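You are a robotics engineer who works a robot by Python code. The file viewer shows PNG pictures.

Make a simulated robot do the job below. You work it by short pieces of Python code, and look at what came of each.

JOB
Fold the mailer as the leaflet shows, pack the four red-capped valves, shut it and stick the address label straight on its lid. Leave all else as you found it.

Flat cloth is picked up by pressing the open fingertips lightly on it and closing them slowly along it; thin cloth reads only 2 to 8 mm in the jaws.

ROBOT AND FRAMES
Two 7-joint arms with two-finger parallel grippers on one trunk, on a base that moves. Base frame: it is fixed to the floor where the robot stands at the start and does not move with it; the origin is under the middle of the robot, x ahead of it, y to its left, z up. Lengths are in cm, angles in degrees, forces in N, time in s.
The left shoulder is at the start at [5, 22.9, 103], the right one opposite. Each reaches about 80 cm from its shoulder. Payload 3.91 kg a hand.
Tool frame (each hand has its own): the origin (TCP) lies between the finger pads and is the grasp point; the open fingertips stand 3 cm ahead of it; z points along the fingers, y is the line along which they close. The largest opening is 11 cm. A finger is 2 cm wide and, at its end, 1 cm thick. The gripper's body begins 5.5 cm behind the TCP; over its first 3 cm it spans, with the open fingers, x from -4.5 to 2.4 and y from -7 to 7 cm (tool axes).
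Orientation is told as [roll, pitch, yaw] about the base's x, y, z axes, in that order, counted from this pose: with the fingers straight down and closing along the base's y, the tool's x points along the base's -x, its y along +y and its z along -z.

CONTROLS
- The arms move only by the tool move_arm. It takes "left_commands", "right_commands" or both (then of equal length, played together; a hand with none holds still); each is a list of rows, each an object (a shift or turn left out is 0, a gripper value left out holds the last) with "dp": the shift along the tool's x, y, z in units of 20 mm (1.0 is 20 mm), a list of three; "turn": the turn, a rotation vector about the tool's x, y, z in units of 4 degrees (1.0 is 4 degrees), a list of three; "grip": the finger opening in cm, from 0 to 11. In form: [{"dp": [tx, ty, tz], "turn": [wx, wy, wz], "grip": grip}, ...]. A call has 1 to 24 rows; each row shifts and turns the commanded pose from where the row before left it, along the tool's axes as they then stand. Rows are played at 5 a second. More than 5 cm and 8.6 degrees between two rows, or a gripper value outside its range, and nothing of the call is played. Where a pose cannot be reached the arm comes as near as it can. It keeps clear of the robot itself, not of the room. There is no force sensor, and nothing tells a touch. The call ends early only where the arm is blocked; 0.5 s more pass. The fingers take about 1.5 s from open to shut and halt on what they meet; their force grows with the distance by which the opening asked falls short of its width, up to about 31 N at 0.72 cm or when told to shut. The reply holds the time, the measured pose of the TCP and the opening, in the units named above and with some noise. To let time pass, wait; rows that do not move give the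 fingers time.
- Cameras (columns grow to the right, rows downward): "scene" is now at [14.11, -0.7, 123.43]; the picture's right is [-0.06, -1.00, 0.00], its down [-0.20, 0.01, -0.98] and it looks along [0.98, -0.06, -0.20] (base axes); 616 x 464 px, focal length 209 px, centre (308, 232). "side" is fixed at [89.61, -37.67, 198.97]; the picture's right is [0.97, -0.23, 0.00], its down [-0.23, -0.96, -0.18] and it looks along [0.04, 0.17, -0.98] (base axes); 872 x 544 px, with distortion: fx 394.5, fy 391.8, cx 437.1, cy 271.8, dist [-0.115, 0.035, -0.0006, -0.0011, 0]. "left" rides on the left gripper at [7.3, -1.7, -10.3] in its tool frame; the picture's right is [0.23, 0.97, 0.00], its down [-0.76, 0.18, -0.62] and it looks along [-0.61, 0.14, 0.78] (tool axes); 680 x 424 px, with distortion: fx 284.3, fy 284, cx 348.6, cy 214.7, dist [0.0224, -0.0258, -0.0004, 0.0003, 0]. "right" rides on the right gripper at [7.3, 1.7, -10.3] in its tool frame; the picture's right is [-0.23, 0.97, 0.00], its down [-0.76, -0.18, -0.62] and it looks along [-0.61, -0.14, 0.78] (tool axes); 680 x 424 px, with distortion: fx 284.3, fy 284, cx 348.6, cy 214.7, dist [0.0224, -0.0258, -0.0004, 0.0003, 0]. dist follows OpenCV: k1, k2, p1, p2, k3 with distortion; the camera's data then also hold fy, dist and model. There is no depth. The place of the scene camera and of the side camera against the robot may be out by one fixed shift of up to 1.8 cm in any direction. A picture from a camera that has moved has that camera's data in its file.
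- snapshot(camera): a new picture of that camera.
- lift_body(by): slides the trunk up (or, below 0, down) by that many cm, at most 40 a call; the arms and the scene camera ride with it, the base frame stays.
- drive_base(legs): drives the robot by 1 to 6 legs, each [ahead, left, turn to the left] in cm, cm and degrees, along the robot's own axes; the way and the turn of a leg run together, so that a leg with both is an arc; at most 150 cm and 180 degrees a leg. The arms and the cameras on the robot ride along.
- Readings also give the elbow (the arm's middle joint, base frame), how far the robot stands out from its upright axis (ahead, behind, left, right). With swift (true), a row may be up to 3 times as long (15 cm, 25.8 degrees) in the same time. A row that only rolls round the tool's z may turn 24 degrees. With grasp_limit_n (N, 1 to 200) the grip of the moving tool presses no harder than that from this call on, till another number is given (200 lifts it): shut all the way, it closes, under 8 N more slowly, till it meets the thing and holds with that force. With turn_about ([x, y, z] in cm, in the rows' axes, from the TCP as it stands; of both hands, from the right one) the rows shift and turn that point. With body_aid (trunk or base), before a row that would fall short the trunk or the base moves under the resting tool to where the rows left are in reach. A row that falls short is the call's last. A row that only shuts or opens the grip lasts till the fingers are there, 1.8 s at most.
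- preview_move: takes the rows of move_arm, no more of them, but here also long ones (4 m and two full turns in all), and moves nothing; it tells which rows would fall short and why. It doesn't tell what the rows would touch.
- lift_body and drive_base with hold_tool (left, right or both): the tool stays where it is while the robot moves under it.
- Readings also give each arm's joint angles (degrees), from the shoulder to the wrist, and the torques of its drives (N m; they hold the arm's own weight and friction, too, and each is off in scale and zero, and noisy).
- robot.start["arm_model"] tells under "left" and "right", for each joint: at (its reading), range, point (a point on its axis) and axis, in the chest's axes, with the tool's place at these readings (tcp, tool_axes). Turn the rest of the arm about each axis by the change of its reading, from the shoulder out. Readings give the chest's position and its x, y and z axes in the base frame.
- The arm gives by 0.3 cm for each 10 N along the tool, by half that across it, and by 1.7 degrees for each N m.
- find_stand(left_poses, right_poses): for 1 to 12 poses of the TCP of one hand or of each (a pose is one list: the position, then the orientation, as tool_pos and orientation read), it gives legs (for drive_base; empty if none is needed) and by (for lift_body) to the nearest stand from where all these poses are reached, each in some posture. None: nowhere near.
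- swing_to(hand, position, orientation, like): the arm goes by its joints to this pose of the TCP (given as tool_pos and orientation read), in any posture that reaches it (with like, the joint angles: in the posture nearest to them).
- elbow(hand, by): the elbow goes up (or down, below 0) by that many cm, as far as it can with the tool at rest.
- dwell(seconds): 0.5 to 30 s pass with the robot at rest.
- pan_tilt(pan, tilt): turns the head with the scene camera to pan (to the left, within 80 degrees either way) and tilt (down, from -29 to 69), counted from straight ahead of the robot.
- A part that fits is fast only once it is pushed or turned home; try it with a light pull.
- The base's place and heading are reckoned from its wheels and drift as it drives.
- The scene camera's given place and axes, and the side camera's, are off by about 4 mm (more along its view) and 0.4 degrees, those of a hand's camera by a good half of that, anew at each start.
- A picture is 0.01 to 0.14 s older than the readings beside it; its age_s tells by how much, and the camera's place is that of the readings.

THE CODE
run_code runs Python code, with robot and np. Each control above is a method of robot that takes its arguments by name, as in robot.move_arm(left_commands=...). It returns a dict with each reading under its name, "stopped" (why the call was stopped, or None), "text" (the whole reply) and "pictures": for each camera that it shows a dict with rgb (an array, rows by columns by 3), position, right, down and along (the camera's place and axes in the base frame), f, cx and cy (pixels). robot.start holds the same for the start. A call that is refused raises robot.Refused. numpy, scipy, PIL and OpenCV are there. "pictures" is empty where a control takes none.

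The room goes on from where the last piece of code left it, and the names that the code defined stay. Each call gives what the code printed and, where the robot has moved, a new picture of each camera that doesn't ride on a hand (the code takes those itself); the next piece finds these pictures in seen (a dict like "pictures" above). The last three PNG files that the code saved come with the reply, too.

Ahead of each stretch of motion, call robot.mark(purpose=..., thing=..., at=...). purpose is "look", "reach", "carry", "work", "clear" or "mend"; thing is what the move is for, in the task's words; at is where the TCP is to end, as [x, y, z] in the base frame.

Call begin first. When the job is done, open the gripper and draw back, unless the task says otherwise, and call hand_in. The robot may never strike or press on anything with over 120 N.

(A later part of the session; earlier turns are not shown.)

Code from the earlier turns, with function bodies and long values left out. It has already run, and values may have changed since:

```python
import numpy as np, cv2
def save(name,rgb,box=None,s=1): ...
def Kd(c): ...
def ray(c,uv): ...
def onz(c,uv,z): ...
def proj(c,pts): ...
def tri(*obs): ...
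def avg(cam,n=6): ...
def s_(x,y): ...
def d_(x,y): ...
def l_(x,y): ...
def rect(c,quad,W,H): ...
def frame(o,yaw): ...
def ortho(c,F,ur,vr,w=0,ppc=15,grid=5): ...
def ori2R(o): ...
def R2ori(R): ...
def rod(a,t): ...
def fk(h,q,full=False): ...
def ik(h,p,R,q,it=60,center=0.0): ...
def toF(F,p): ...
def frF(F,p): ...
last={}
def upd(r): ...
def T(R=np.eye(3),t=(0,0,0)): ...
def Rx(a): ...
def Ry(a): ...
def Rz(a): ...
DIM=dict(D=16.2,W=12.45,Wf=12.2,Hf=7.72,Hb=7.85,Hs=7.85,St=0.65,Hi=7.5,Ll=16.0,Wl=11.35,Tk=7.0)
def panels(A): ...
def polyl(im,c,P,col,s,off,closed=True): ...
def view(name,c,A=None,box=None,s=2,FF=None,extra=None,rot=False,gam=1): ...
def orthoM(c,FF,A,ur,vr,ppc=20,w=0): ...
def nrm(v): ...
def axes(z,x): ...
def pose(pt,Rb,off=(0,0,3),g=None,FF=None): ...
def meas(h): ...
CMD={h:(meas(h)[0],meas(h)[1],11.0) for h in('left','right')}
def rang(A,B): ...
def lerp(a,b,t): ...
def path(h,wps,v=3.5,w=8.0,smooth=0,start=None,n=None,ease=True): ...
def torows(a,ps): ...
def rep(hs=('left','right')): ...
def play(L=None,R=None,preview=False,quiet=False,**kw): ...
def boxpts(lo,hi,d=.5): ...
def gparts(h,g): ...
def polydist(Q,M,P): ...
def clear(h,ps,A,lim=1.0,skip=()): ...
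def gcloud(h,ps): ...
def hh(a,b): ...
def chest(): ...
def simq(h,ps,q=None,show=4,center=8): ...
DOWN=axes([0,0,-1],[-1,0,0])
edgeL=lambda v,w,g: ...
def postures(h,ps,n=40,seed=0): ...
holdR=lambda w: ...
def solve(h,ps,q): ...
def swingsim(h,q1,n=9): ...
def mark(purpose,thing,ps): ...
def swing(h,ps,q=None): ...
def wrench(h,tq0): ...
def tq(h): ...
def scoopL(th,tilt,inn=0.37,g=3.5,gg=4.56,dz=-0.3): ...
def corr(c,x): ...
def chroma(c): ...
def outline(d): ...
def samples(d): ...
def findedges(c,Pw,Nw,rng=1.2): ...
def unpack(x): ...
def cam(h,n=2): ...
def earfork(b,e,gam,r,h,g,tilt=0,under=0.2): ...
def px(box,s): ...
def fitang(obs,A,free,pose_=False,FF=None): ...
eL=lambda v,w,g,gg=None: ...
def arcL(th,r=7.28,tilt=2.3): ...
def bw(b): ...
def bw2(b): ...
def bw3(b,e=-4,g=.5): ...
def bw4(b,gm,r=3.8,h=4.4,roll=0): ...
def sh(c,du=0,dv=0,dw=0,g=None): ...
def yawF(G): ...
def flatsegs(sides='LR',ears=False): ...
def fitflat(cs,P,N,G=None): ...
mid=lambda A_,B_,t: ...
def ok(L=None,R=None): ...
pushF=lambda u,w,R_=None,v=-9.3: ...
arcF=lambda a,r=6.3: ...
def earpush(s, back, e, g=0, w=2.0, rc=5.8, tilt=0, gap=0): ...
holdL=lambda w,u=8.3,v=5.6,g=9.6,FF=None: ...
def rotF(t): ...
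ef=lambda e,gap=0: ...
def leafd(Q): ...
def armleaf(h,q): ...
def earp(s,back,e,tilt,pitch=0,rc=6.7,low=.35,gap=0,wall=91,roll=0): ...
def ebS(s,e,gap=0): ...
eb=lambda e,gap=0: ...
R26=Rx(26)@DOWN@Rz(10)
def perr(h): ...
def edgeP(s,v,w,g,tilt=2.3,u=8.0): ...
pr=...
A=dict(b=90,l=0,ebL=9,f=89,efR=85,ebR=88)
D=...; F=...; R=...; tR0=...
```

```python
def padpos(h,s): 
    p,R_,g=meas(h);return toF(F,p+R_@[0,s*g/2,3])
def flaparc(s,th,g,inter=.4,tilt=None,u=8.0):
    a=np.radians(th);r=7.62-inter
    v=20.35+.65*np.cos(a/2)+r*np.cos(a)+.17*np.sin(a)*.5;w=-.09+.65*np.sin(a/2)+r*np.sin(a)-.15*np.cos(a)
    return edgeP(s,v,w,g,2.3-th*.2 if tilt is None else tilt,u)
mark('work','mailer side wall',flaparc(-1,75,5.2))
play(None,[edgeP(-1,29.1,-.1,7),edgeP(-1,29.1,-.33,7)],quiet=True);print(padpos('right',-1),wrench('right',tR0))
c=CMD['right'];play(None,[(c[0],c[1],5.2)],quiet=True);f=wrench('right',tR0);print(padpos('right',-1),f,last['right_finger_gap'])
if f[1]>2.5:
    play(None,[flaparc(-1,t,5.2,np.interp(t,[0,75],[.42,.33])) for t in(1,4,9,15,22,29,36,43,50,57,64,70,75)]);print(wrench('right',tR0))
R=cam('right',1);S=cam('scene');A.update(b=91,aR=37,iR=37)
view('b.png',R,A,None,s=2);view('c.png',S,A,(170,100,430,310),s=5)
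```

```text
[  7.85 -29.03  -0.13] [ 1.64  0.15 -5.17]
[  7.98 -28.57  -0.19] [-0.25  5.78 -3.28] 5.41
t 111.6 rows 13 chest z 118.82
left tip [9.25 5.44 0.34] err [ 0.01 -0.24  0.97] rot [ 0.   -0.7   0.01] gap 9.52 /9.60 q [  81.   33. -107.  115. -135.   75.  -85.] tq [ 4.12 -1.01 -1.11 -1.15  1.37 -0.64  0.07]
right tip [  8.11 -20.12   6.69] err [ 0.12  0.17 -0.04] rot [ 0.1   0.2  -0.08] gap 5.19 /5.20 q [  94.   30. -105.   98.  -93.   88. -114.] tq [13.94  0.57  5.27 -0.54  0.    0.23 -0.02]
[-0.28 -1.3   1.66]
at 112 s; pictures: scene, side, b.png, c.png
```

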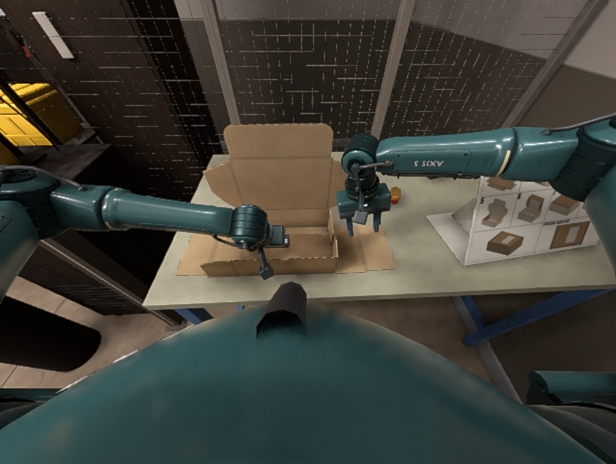

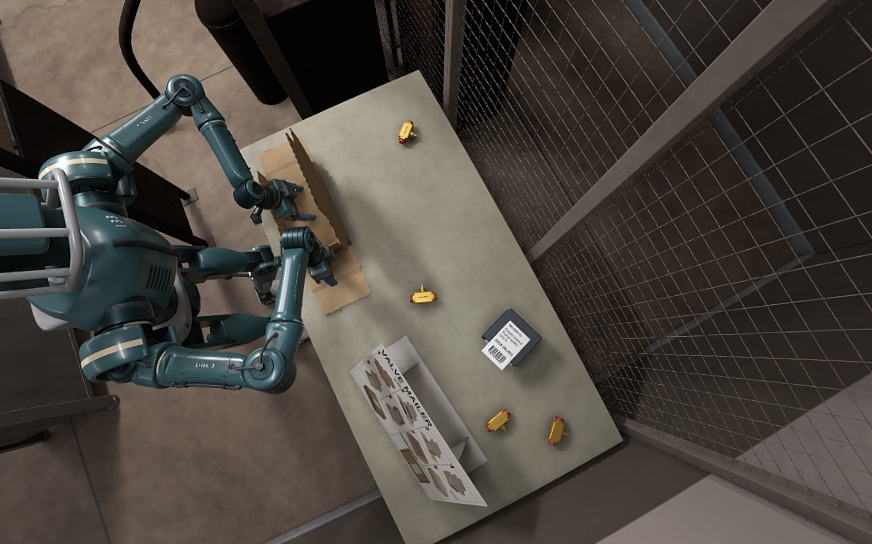

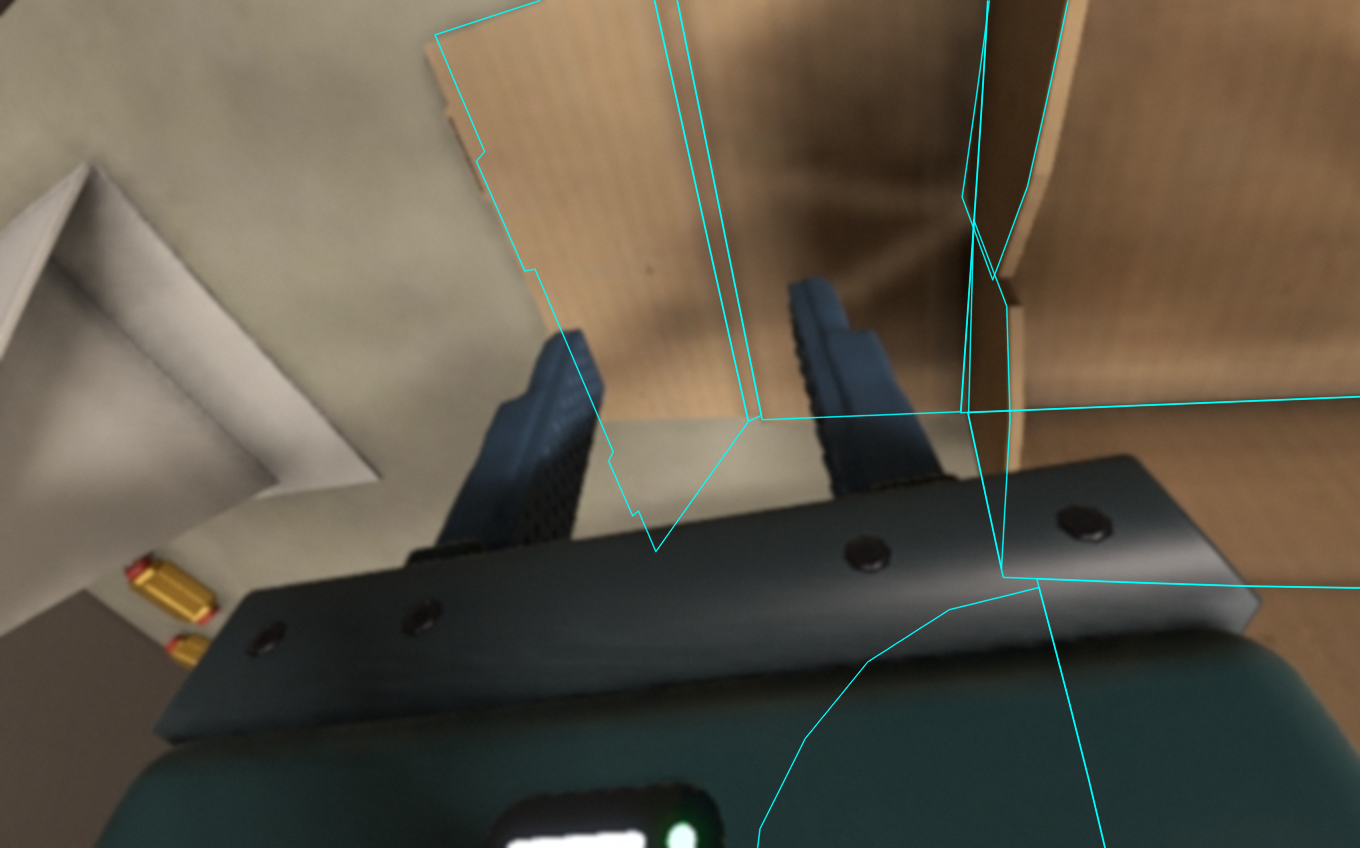

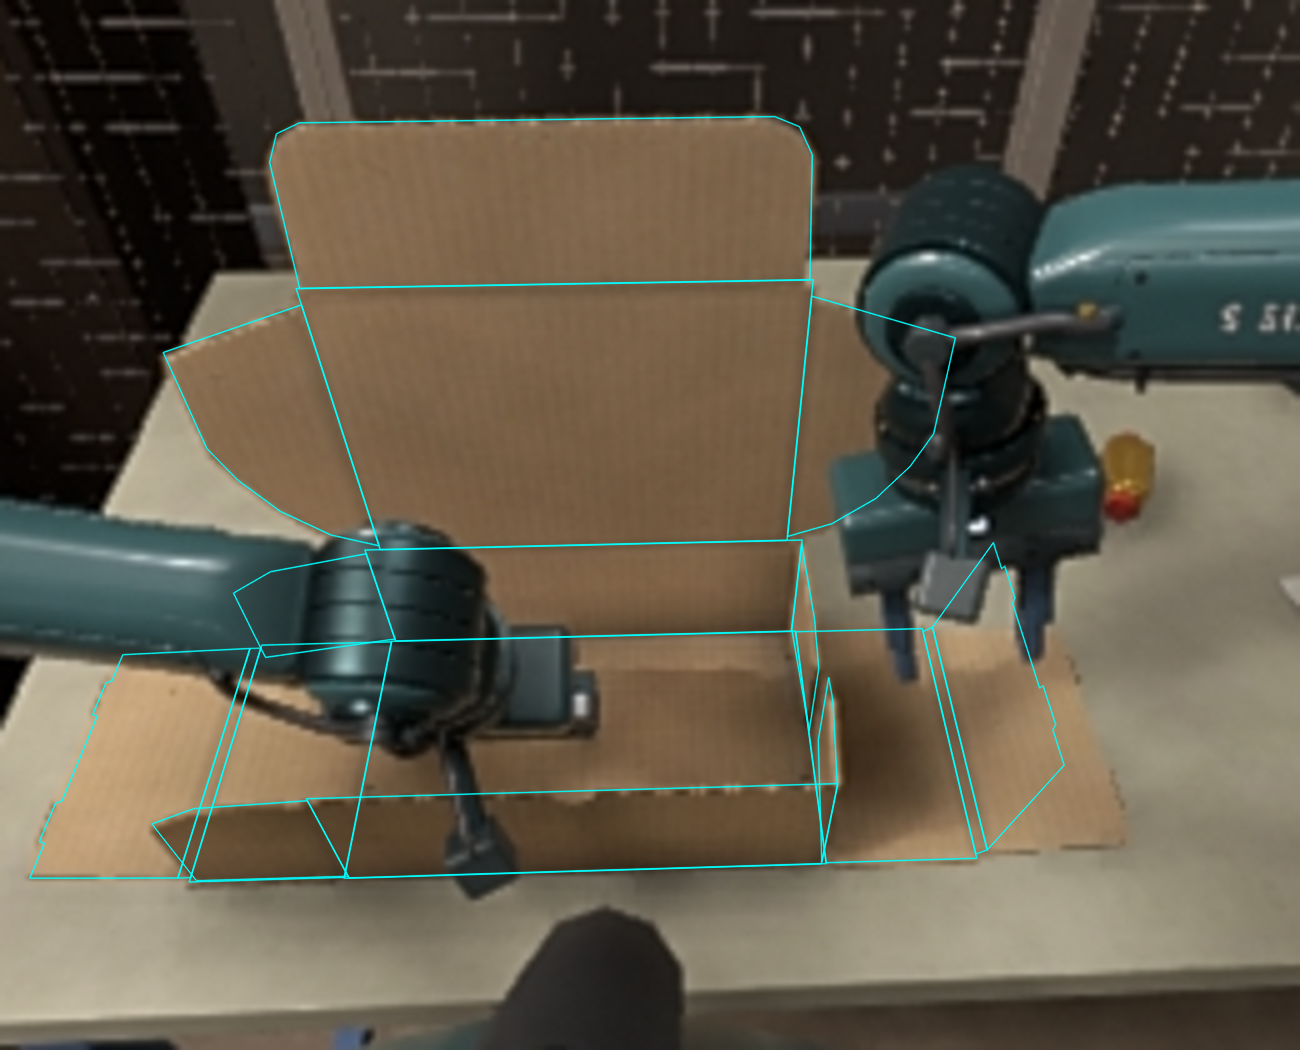

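```python
p=px((0,0),2)
D=cam('side')
A.update(aR=0,iR=0)
view('a.png',R,A,(180,0,420,240),s=5);view('b.png',D,A,(290,250,390,330),s=10)
print(fitang([(R,'iR',11,p(427,45))],A,['iR'])[0]['iR'])
```

```text
res [0.07 0.24]
{'iR': -0.4} 
-0.44360151097622375
at 112 s; pictures: a.png, b.png
```

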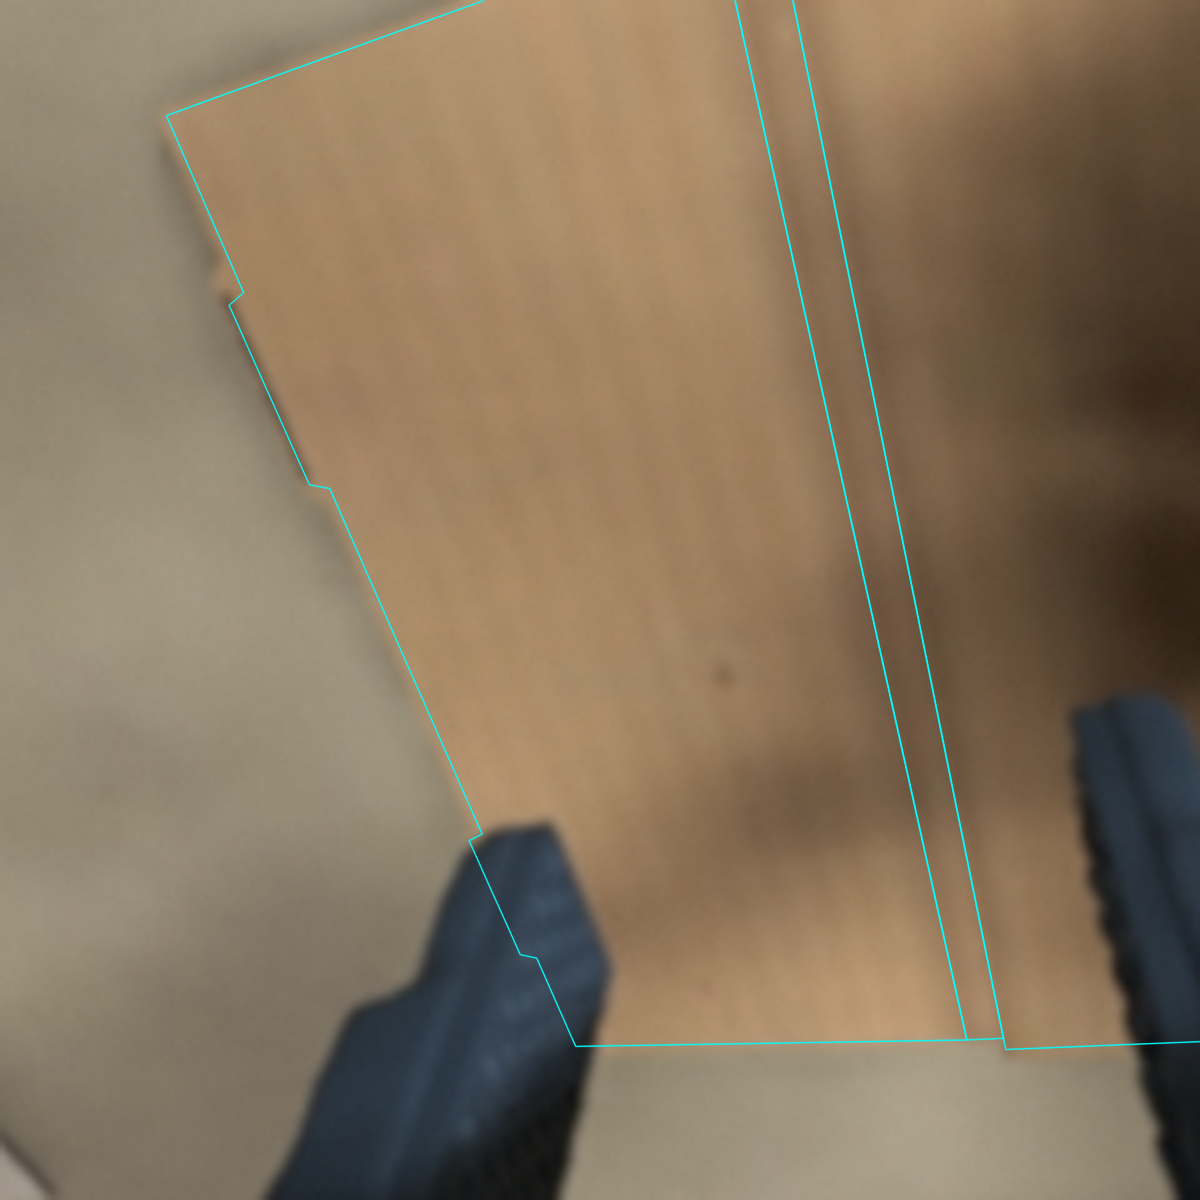

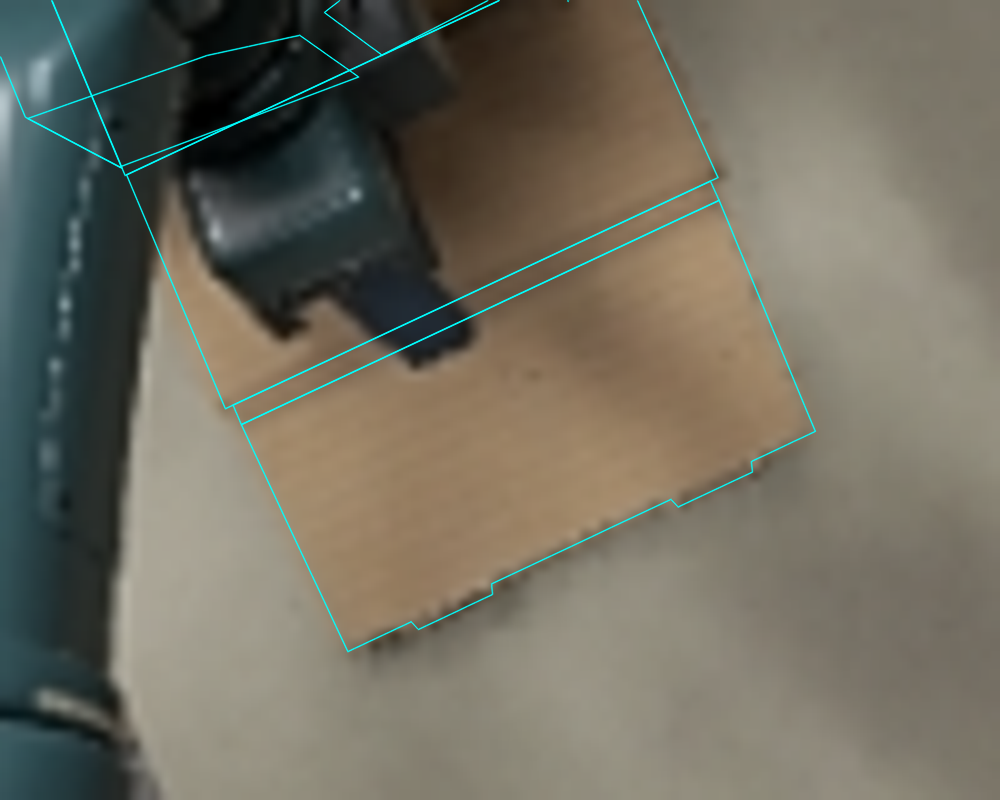

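```python
pr=path('right',[edgeP(-1,28,5,7,0),edgeP(-1,29.3,1.5,7.5,3),edgeP(-1,29.0,.2,7.5,3)],smooth=1,v=2.5)
mark('mend','mailer side wall',edgeP(-1,29,-.3,7.5))
play(None,pr,quiet=True);tR0=tq('right')
g=6.0
def flaparc(s,th,g,inter=.4,tilt=None,u=8.0):
    a=np.radians(th);r=7.62-inter
    v=20.35+.65*np.cos(a/2)+r*np.cos(a)+.17*np.sin(a)*.5;w=-.09+.65*np.sin(a/2)+r*np.sin(a)-.15*np.cos(a)
    return edgeP(s,v,w,g,3-th*.2 if tilt is None else tilt,u)
play(None,[edgeP(-1,28.9,-.3,7.5,3)],quiet=True);print(padpos('right',-1),wrench('right',tR0))
c=CMD['right'];play(None,[(c[0],c[1],g)],quiet=True);print(padpos('right',-1),wrench('right',tR0),last['right_finger_gap'])
mark('work','mailer side wall',flaparc(-1,75,g))
play(None,[flaparc(-1,t,g,i) for t,i in((.5,.5),(1.5,.55),(3,.6),(5,.65),(8,.7))],quiet=True);print(padpos('right',-1),wrench('right',tR0),last['right_finger_gap'])
R=cam('right',1)
if last['right_finger_gap']>g+.05:
    play(None,[flaparc(-1,t,g,.7) for t in(11,15,20)],quiet=True);print(padpos('right',-1),wrench('right',tR0),last['right_finger_gap'])
R2=cam('right',1)
view('a.png',R,{**A,'aR':4,'iR':4},(180,0,620,300),s=3);view('b.png',R2,{**A,'aR':10,'iR':10},(180,0,620,300),s=3)
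```

```text
[  8.13 -28.75  -0.29] [ 1.85  1.35 -7.04]
[  8.1  -28.64  -0.21] [ 0.7   7.29 -4.56] 6.17
[  8.01 -28.51   0.51] [ 0.57  9.98 -0.04] 6.16
[  8.   -28.05   2.1 ] [ 1.03 11.03 -1.67] 6.16
at 117 s; pictures: scene, side, a.png, b.png
```

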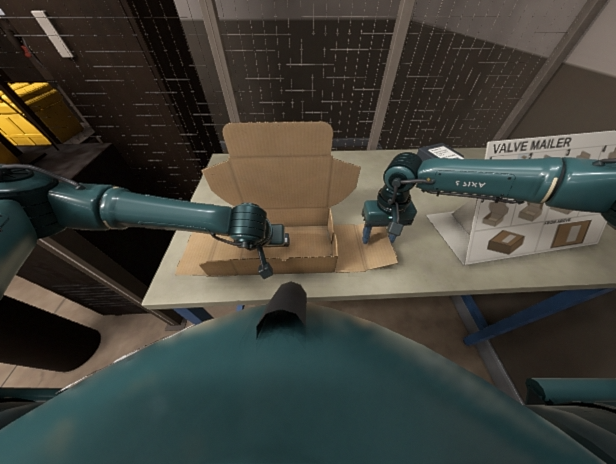

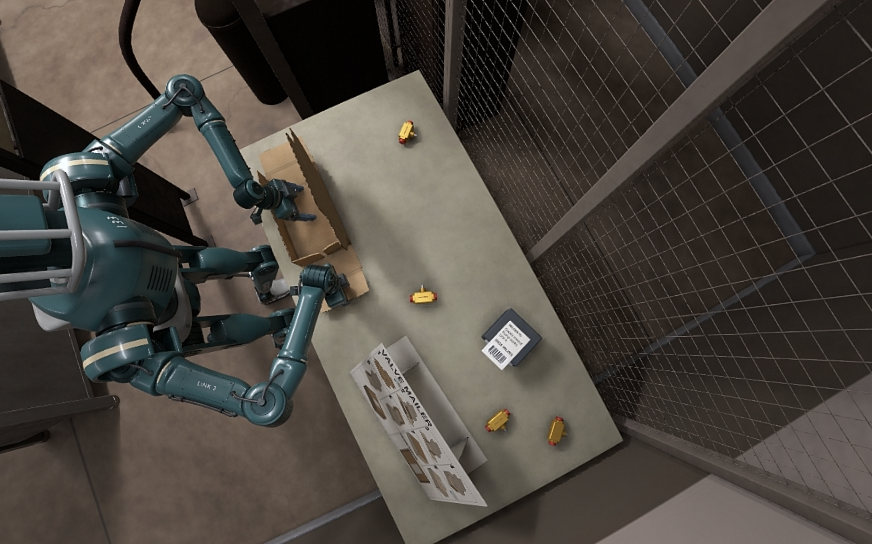

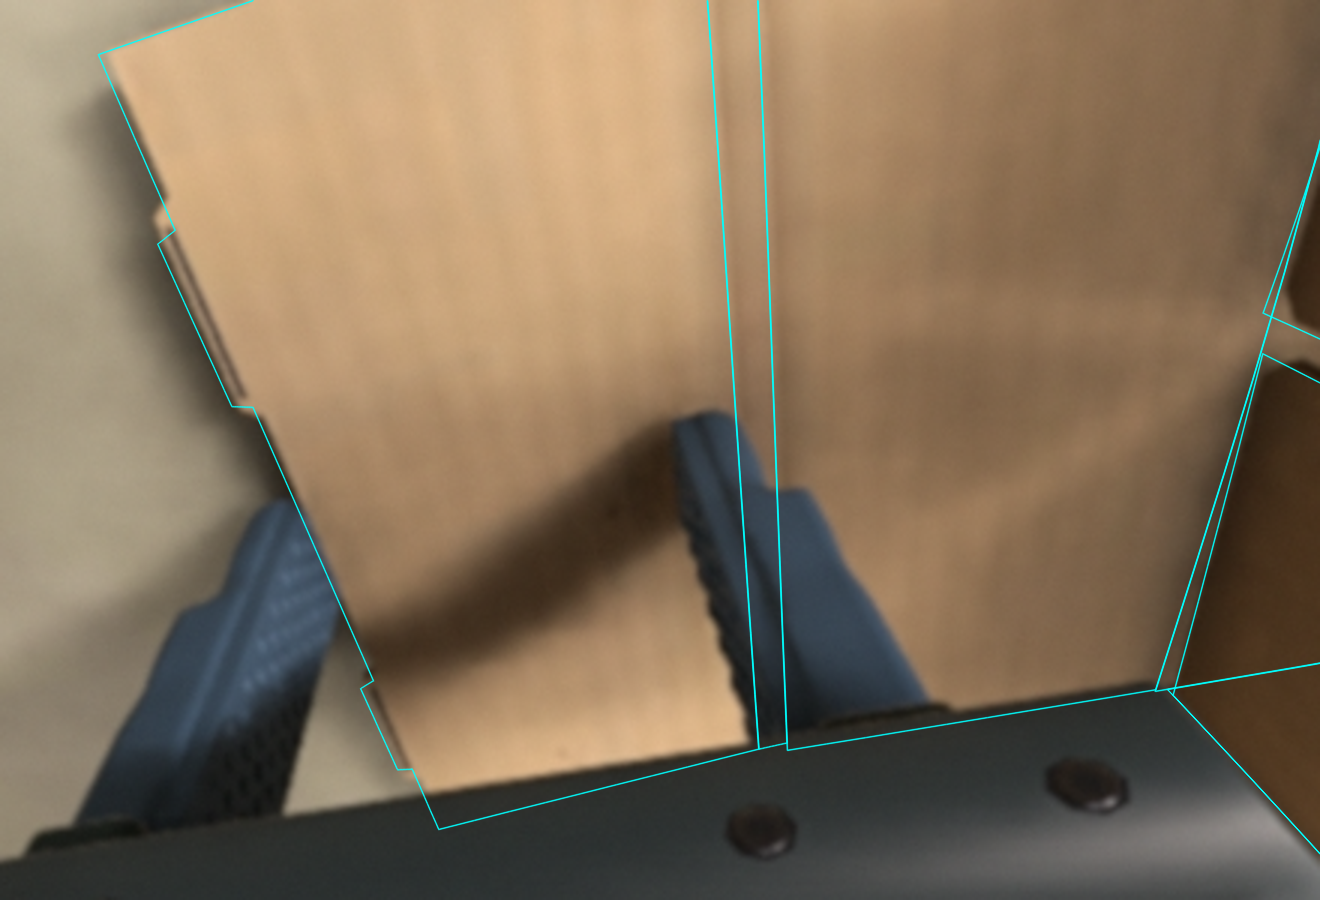

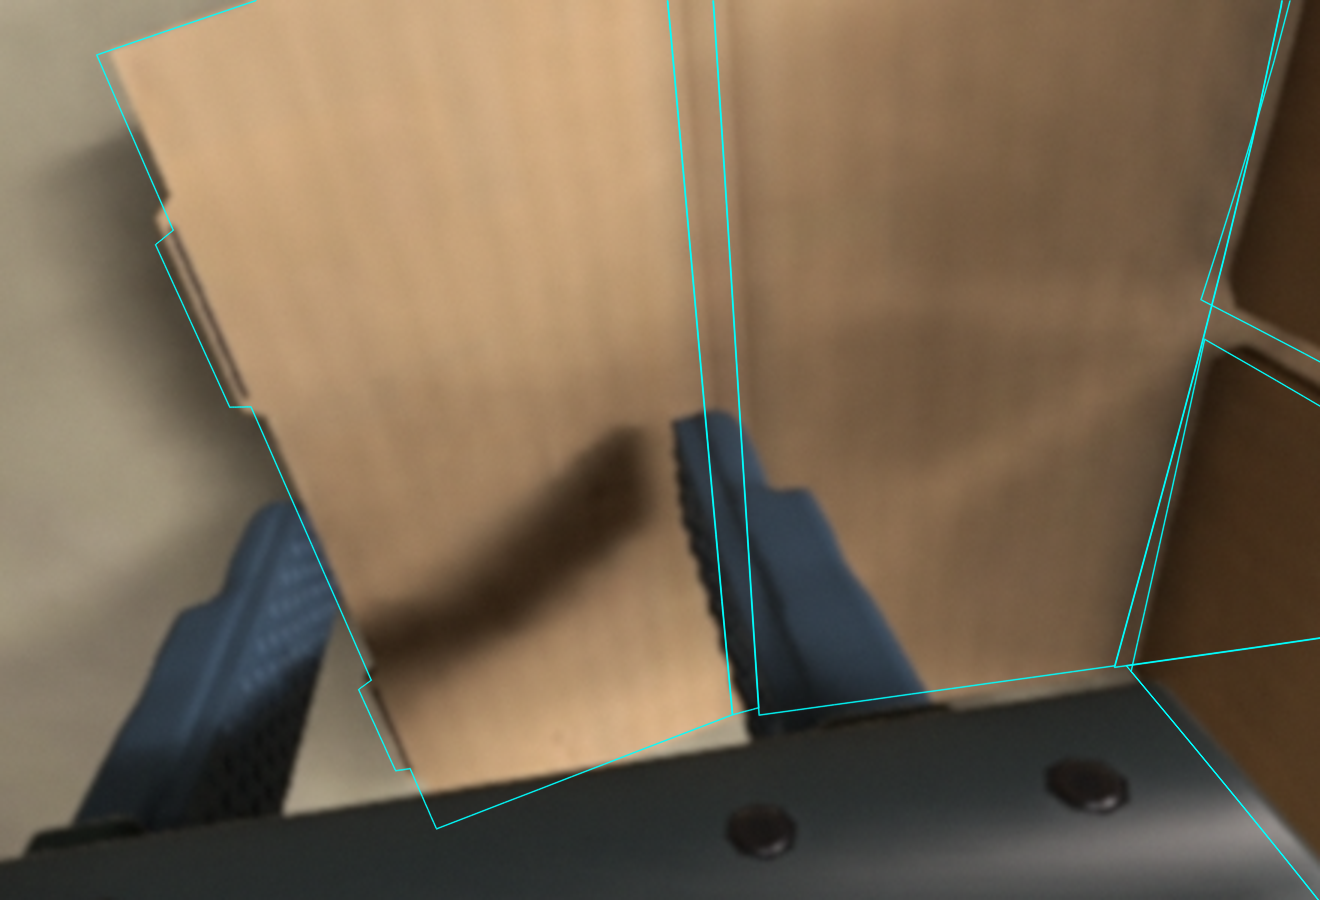

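```python
play(None,[flaparc(-1,t,g,np.interp(t,[20,78],[.72,.55])) for t in(24,29,35,41,47,53,59,65,70,75,78)],quiet=True);print(padpos('right',-1),wrench('right',tR0),last['right_finger_gap'])
R=cam('right',1);S=cam('scene',1)
view('a.png',R,{**A,'aR':39,'iR':39},None,s=2);view('c.png',S,{**A,'aR':39,'iR':39},(170,100,430,310),s=5)
```

```text
[  8.12 -22.34   7.17] [-0.09  0.95  0.07] 6.04
at 120 s; pictures: scene, side, a.png, c.png
```

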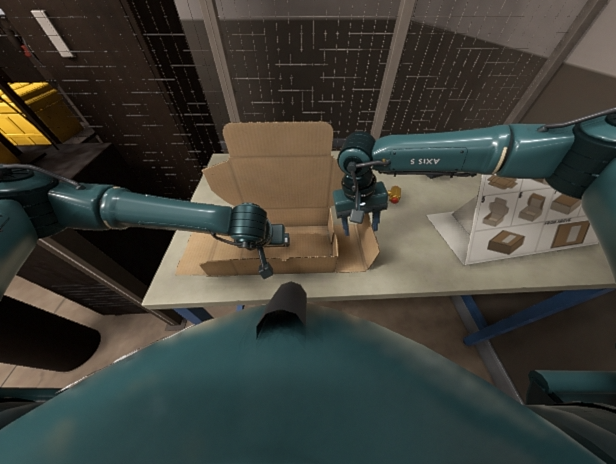

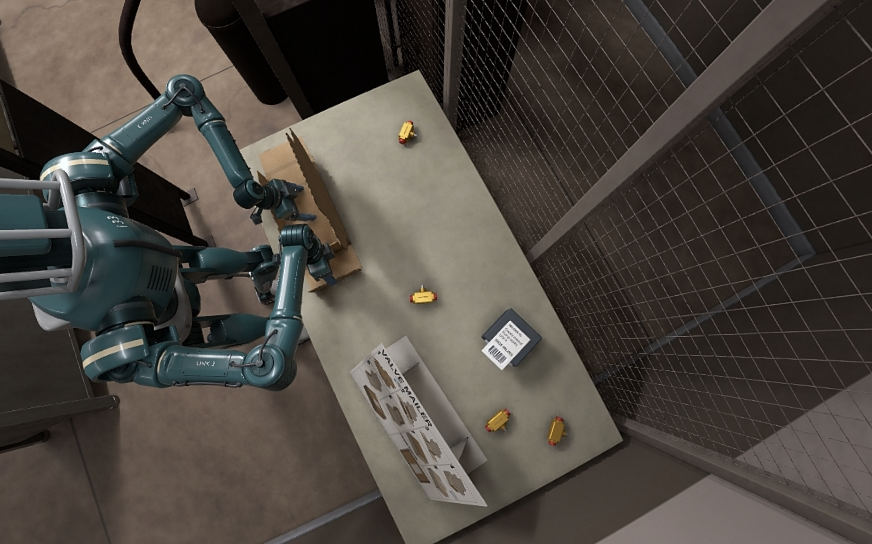

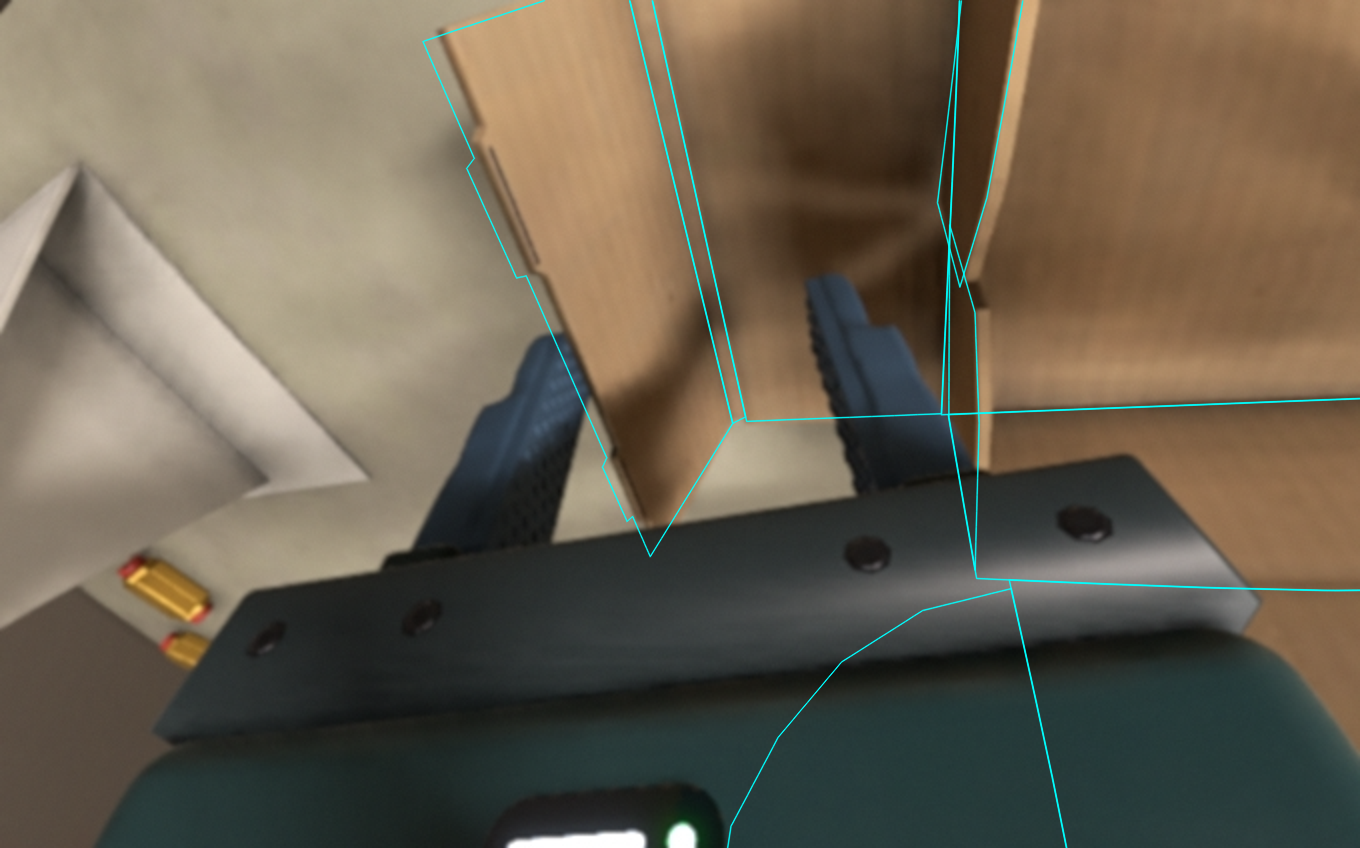

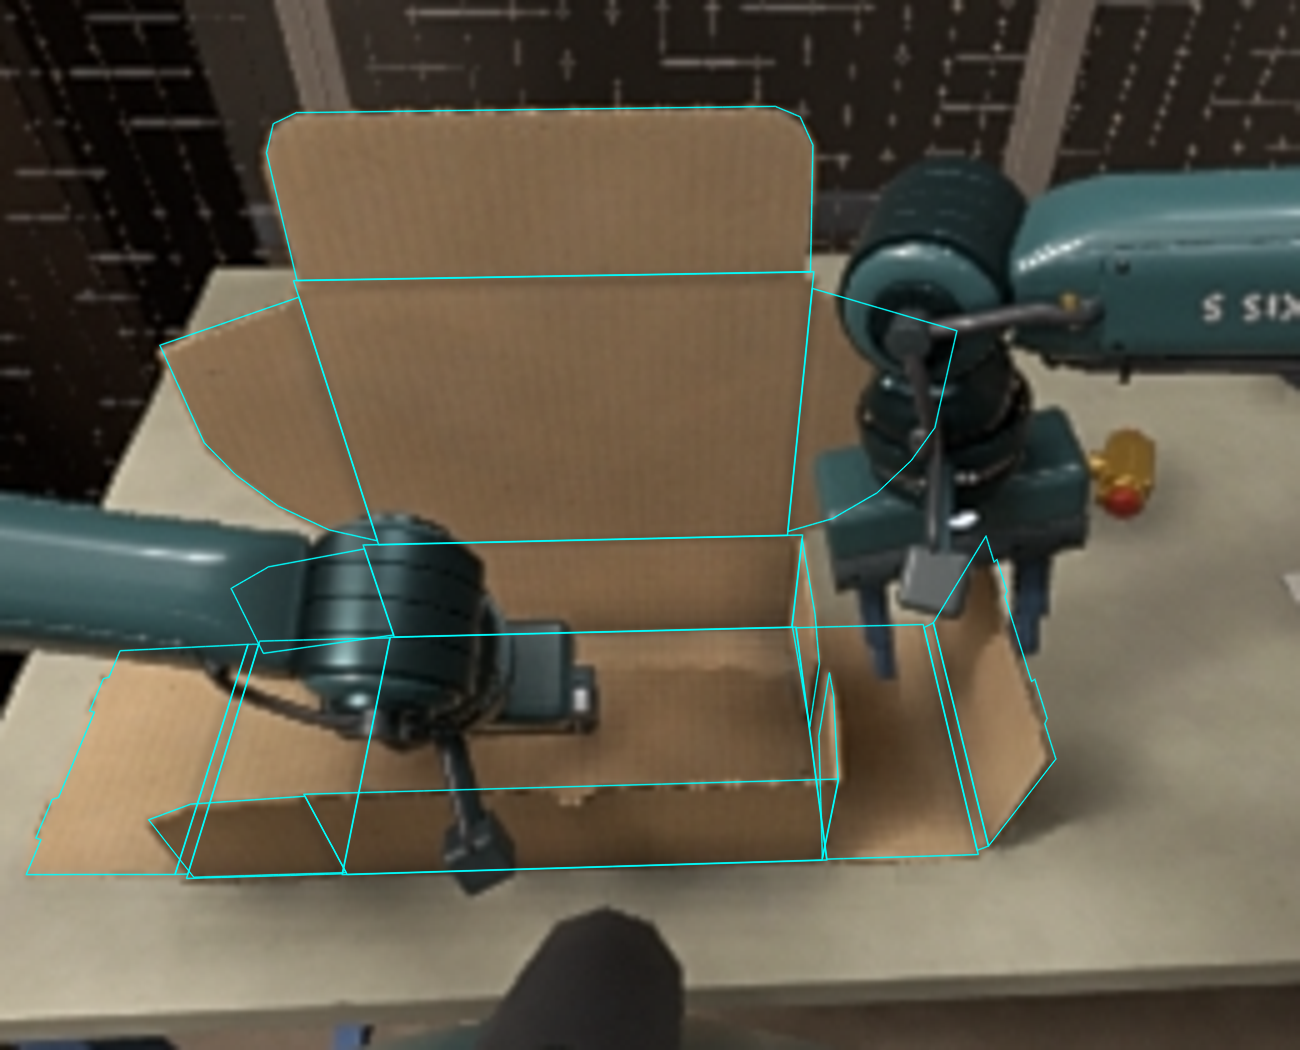

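```python
def chain(s,beta,fa=.5):
    dv=lambda a:np.array([-np.cos(np.radians(a)),np.sin(np.radians(a))])
    H1=np.array([0,-.09])+DIM['Hs']*dv(s);H2=H1+DIM['St']*dv(s+beta*fa);ph=s+beta
    return H2,dv(ph),np.array([-np.sin(np.radians(ph)),-np.cos(np.radians(ph))])
def rollpose(side,s,beta,tau,g=None,r=5.5,gap=0,xA=-.15,u=8.1,dx=0,dw=0):
    H2,dd,n=chain(s,beta);t=np.radians(tau);zf=np.array([np.sin(t),-np.cos(t)]);yf=np.array([np.cos(t),np.sin(t)])
    if s+beta<90-tau: back=H2+7.62*dd+n*.09+zf*(7.62-r)-yf*gap;pad=back-yf
    else:
        c=H2+r*dd+n*(.09+gap);k=np.clip(.5-(yf@n)*2.5,0,1);pad=c-yf*k
        pad=pad+n*max(0,-min((pad-c)@n,(pad+yf-c)@n))
    if g is None: g=(pad[0]-xA)/np.cos(t)
    return pose([u,side*(DIM['W']-pad[0]-dx),pad[1]+dw],Rx(-side*tau)@DOWN,(0,-side*g/2,3),float(g))
KA=[(0,27,15,0),(5,31,15,0),(12,37,16,0),(23,47,18,.8),(34,52,21,2.2),(45,56,24,3.6),(57,60,27,5),(70,63,30,6.3),(80,66,30,6.7),(90,70,30,None)]
KB=[(90,b,t,None) for b,t in((80,28),(90,25),(102,21),(114,17),(126,13),(138,9),(150,6),(160,3),(168,1),(174,0),(180,0))]
q=np.array(last['right_joint angles'])
for k in KA+KB:
    p=rollpose(-1,*k);q=simq('right',[p],q,0)
    print(k,toF(F,p[0]+p[1]@[0,p[2]/2,3]),'g%.1f'%p[2],clear('right',p,{**A,'sR':k[0],'aR':k[1]/2,'iR':k[1]/2},.7),hh(CMD['left'],p),round(leafd(gcloud('right',p)),1),armleaf('right',q))
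```

```text
(0, 27, 15, 0) [  8.1  -28.23   1.13] g0.0 {'tip+:iR': 0.26} 24.3 8.1 12.1
(5, 31, 15, 0) [  8.1  -27.56   2.93] g0.0 {'tip+:iR': 0.24} 23.8 8.8 13.0
(12, 37, 16, 0) [  8.1  -26.18   5.26] g0.0 {'tip+:iR': 0.2} 23.0 9.8 14.2
(23, 47, 18, 0.8) [  8.1  -23.16   8.27] g0.8 {'tip+:iR': 0.12} 21.3 12.0 16.1
(34, 52, 21, 2.2) [  8.1  -20.73  10.01] g2.2 {'tip+:iR': 0.1} 19.2 13.1 16.8
(45, 56, 24, 3.6) [  8.1  -18.18  11.13] g3.6 {'tip+:iR': 0.07} 16.7 14.1 17.4
(57, 60, 27, 5) [  8.1  -15.26  11.67] g5.0 {'tip+:iR': 0.05} 13.9 14.9 17.9
(70, 63, 30, 6.3) [  8.1  -12.2   11.55] g6.3 {'tip+:iR': 0.03} 11.0 15.6 18.2
(80, 66, 30, 6.7) [ 8.1  -9.66 11.12] g6.7 {'tip+:iR': 0.02} 8.4 17.6 18.9
(90, 70, 30, None) [ 8.1  -7.   10.29] g6.5 {'tip+:iR': 0.01, 'tip-:efR': 0.69, 'tip-:sR': 0.15, 'tip-:aR': 0.58} 5.6 20.0 19.4
(90, 80, 28, None) [ 8.1  -6.63  9.35] g6.8 {'tip+:iR': 0.0, 'tip-:efR': 0.17, 'tip-:ebR': 0.16, 'tip-:sR': 0.15} 5.1 20.8 19.5
(90, 90, 25, None) [ 8.1  -6.49  8.36] g6.7 {'tip+:iR': 0.0, 'tip-:efR': 0.02, 'tip-:ebR': 0.14, 'tip-:sR': 0.15} 5.0 21.9 19.7
(90, 102, 21, None) [ 8.1  -6.55  7.16] g6.5 {'tip+:iR': 0.0, 'tip-:efR': 0.05, 'tip-:ebR': 0.14, 'tip-:sR': 0.15} 5.0 23.4 19.9
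(90, 114, 17, None) [ 8.1  -6.84  6.01] g6.0 {'tip+:iR': 0.01, 'tip-:efR': 0.03, 'tip-:ebR': 0.14, 'tip-:sR': 0.15} 5.3 24.8 20.1
(90, 126, 13, None) [ 8.1  -7.37  4.95] g5.4 {'tip+:iR': 0.02, 'tip-:efR': 0.0, 'tip-:ebR': 0.14, 'tip-:sR': 0.15, 'fing-:efR': 0.58} 5.8 26.1 20.4
(90, 138, 9, None) [ 8.1  -8.1   4.02] g4.6 {'tip+:iR': 0.03, 'tip-:efR': 0.01, 'tip-:ebR': 0.14, 'tip-:sR': 0.15, 'fing-:efR': 0.24, 'fing-:ebR': 0.64, 'fing-:sR': 0.62} 6.0 27.2 20.6
(90, 150, 6, None) [ 8.1  -8.99  3.26] g3.6 {'tip+:iR': 0.05, 'tip-:efR': 0.02, 'tip-:ebR': 0.14, 'tip-:sR': 0.15, 'fing-:efR': 0.05, 'fing-:ebR': 0.45, 'fing-:sR': 0.46, 'fing-:aR': 0.67} 5.9 27.4 20.8
(90, 160, 3, None) [ 8.1  -9.84  2.79] g2.8 {'tip+:iR': 0.06, 'tip-:efR': 0.07, 'tip-:ebR': 0.14, 'tip-:sR': 0.15, 'fing-:efR': 0.05, 'fing-:ebR': 0.29, 'fing-:sR': 0.31, 'fing-:aR': 0.49} 5.6 27.7 21.0
(90, 168, 1, None) [  8.1  -10.57   2.52] g2.0 {'tip+:iR': 0.07, 'fing+:iR': 0.64, 'tip-:efR': 0.18, 'tip-:ebR': 0.14, 'tip-:sR': 0.15, 'fing-:efR': 0.17, 'fing-:ebR': 0.19, 'fing-:sR': 0.2, 'fing-:aR': 0.26} 5.6 27.8 21.1
(90, 174, 0, None) [  8.1  -11.14   2.38] g1.5 {'tip+:iR': 0.08, 'fing+:aR': 0.67, 'fing+:iR': 0.39, 'tip-:efR': 0.22, 'tip-:ebR': 0.14, 'tip-:sR': 0.15, 'fing-:efR': 0.23, 'fing-:ebR': 0.14, 'fing-:sR': 0.15, 'fing-:aR': 0.15} 5.6 27.8 21.2
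(90, 180, 0, None) [  8.1  -11.71   2.31] g0.9 {'tip+:iR': 0.09, 'fing+:aR': 0.13, 'fing+:iR': 0.09, 'tip-:efR': 0.22, 'tip-:ebR': 0.14, 'tip-:sR': 0.15, 'fing-:efR': 0.23, 'fing-:ebR': 0.14, 'fing-:sR': 0.15, 'fing-:aR': 0.17} 5.9 27.5 21.2
at 120 s; pictures: none, as the robot has not moved
```

```python
def Bp(side,v,w,tau,g,u=8.1): return pose([u,side*v,w],Rx(-side*tau)@DOWN,(0,-side*g/2,3),float(g))
pr=path('right',[Bp(-1,22,7.3,-4,4),Bp(-1,29,6.3,8,0),Bp(-1,30.3,3,13,0),rollpose(-1,0,25,15,0,gap=1.0)],smooth=1,v=2.5)
print([(clear('right',p,{**A,'aR':14,'iR':14},.9),round(leafd(gcloud('right',p)),1)) for p in pr])
mark('reach','mailer side wall',pr[-1])
if ok(None,pr):
    play(None,pr);tR0=tq('right')
    R=cam('right',1);A.update(aR=13.5,iR=13.5);view('a.png',R,A,None,s=2)
```

```text
[({}, np.float64(20.7)), ({}, np.float64(18.1)), ({}, np.float64(15.3)), ({}, np.float64(12.7)), ({}, np.float64(10.2)), ({}, np.float64(7.8)), ({}, np.float64(6.8)), ({}, np.float64(7.0)), ({'tip+:table': 0.62, 'tip-:table': 0.37}, np.float64(7.1))]
every row is in reach
t 122.1 rows 9 chest z 119.08
left tip [9.26 5.44 0.34] err [ 0.02 -0.24  0.97] rot [ 0.   -0.7   0.01] gap 9.52 /9.60 q [  80.   33. -107.  114. -136.   74.  -84.] tq [ 3.47 -0.8  -0.96 -1.2   1.46 -0.66  0.13]
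right tip [  8.23 -29.38   0.75] err [ 0.11 -0.09  0.12] rot [ 0.3  -0.3   0.12] gap 0.0 /0.00 q [  81.   56. -100.   95.  -84.   64. -146.] tq [11.64  0.8   5.46  0.46  0.17 -0.18  0.09]
at 122 s; pictures: scene, side, a.png
```

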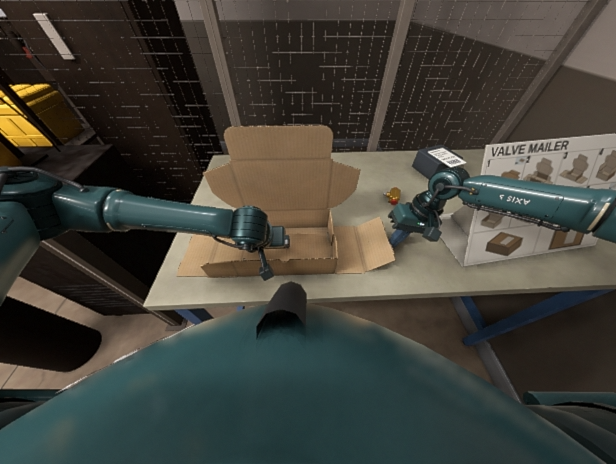

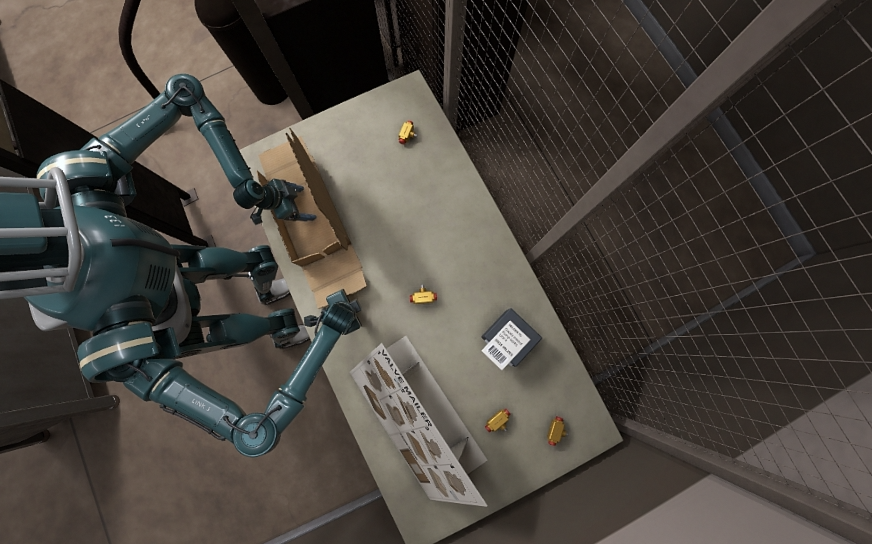

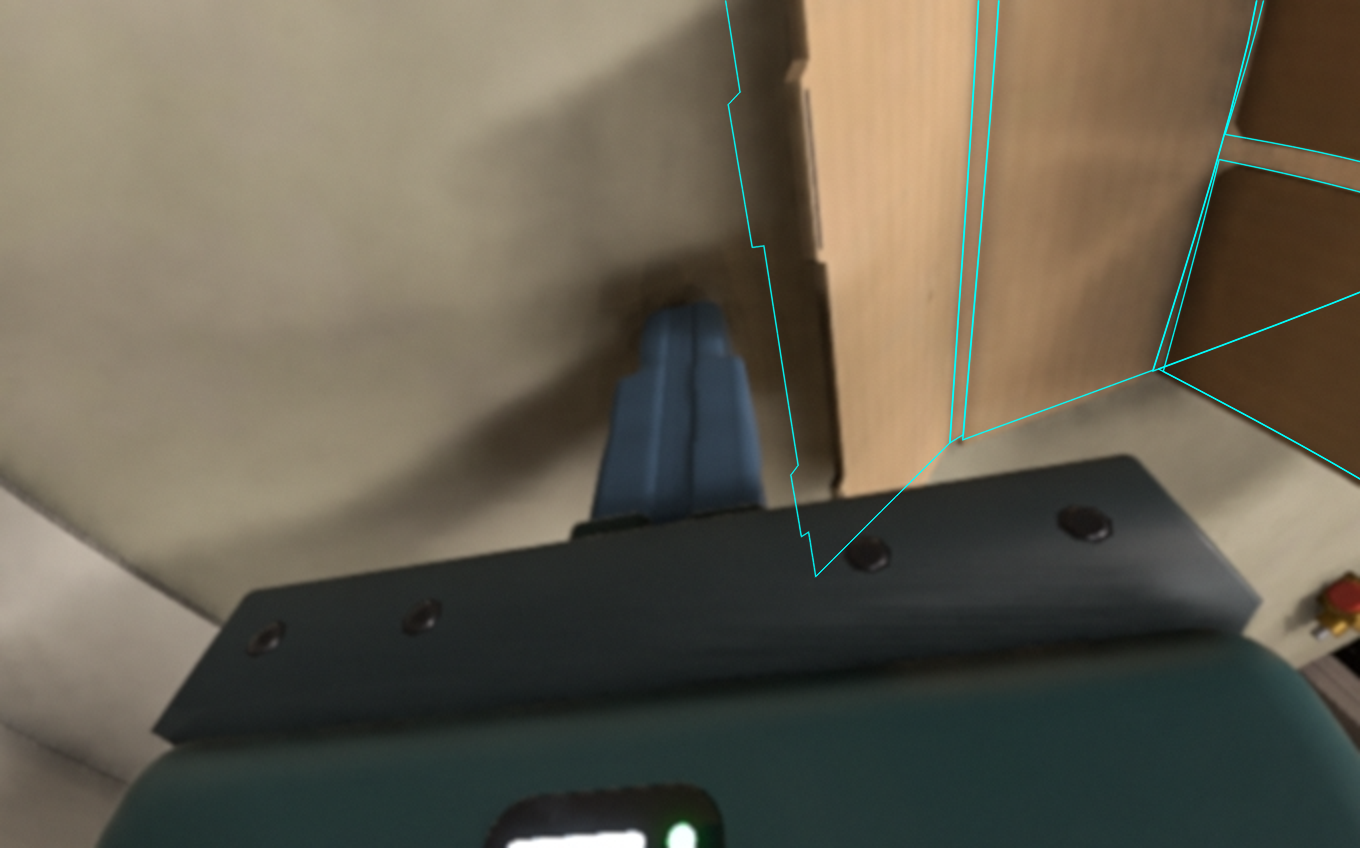

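```python
p=px((0,0),2)
print(fitang([(R,'iR',7,p(825,263))],{**A,'aR':20,'iR':20},['iR'])[0]['iR'])
KA=[(0,41,17,0),(5,44,17,0),(12,49,18,0),(23,56,19,.8),(34,60,21,2.2),(45,63,24,3.6),(57,66,27,5),(70,69,30,6.3),(80,72,30,6.7),(90,75,29,None)]
pr=path('right',[rollpose(-1,0,40,17,0,gap=.5)]+[rollpose(-1,*k,r=5.4) for k in KA[:7]],v=1.6)
mark('work','mailer side wall',rollpose(-1,*KA[-1]))
if ok(None,pr):
    play(None,pr);print(wrench('right',tR0))
    A.update(sR=57,aR=33,iR=33)
    R=cam('right',1);S=cam('scene',1);D=cam('side',1);view('a.png',R,A,None,s=2);view('b.png',S,A,(260,130,400,300),s=7);view('c.png',D,A,(260,190,400,320),s=8)
```

```text
res [ 0.34 -4.83]
{'iR': 17.0} 
16.996373681101996
every row is in reach
t 125.1 rows 12 chest z 119.04
left tip [9.26 5.44 0.34] err [ 0.02 -0.24  0.97] rot [ 0.   -0.7   0.01] gap 9.52 /9.60 q [  81.   33. -107.  114. -136.   74.  -84.] tq [ 3.76 -0.97 -0.99 -1.14  1.57 -0.61  0.12]
right tip [  8.24 -17.    10.17] err [ 0.14 -0.   -0.01] rot [0.2  0.   0.02] gap 5.04 /5.00 q [  86.   48.  -92.  101.  -75.   65. -134.] tq [11.81 -0.57  5.96  0.1   0.53 -0.27  0.  ]
[-0.43  1.07  1.02]
at 125 s; pictures: scene, side, a.png, b.png, c.png
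```

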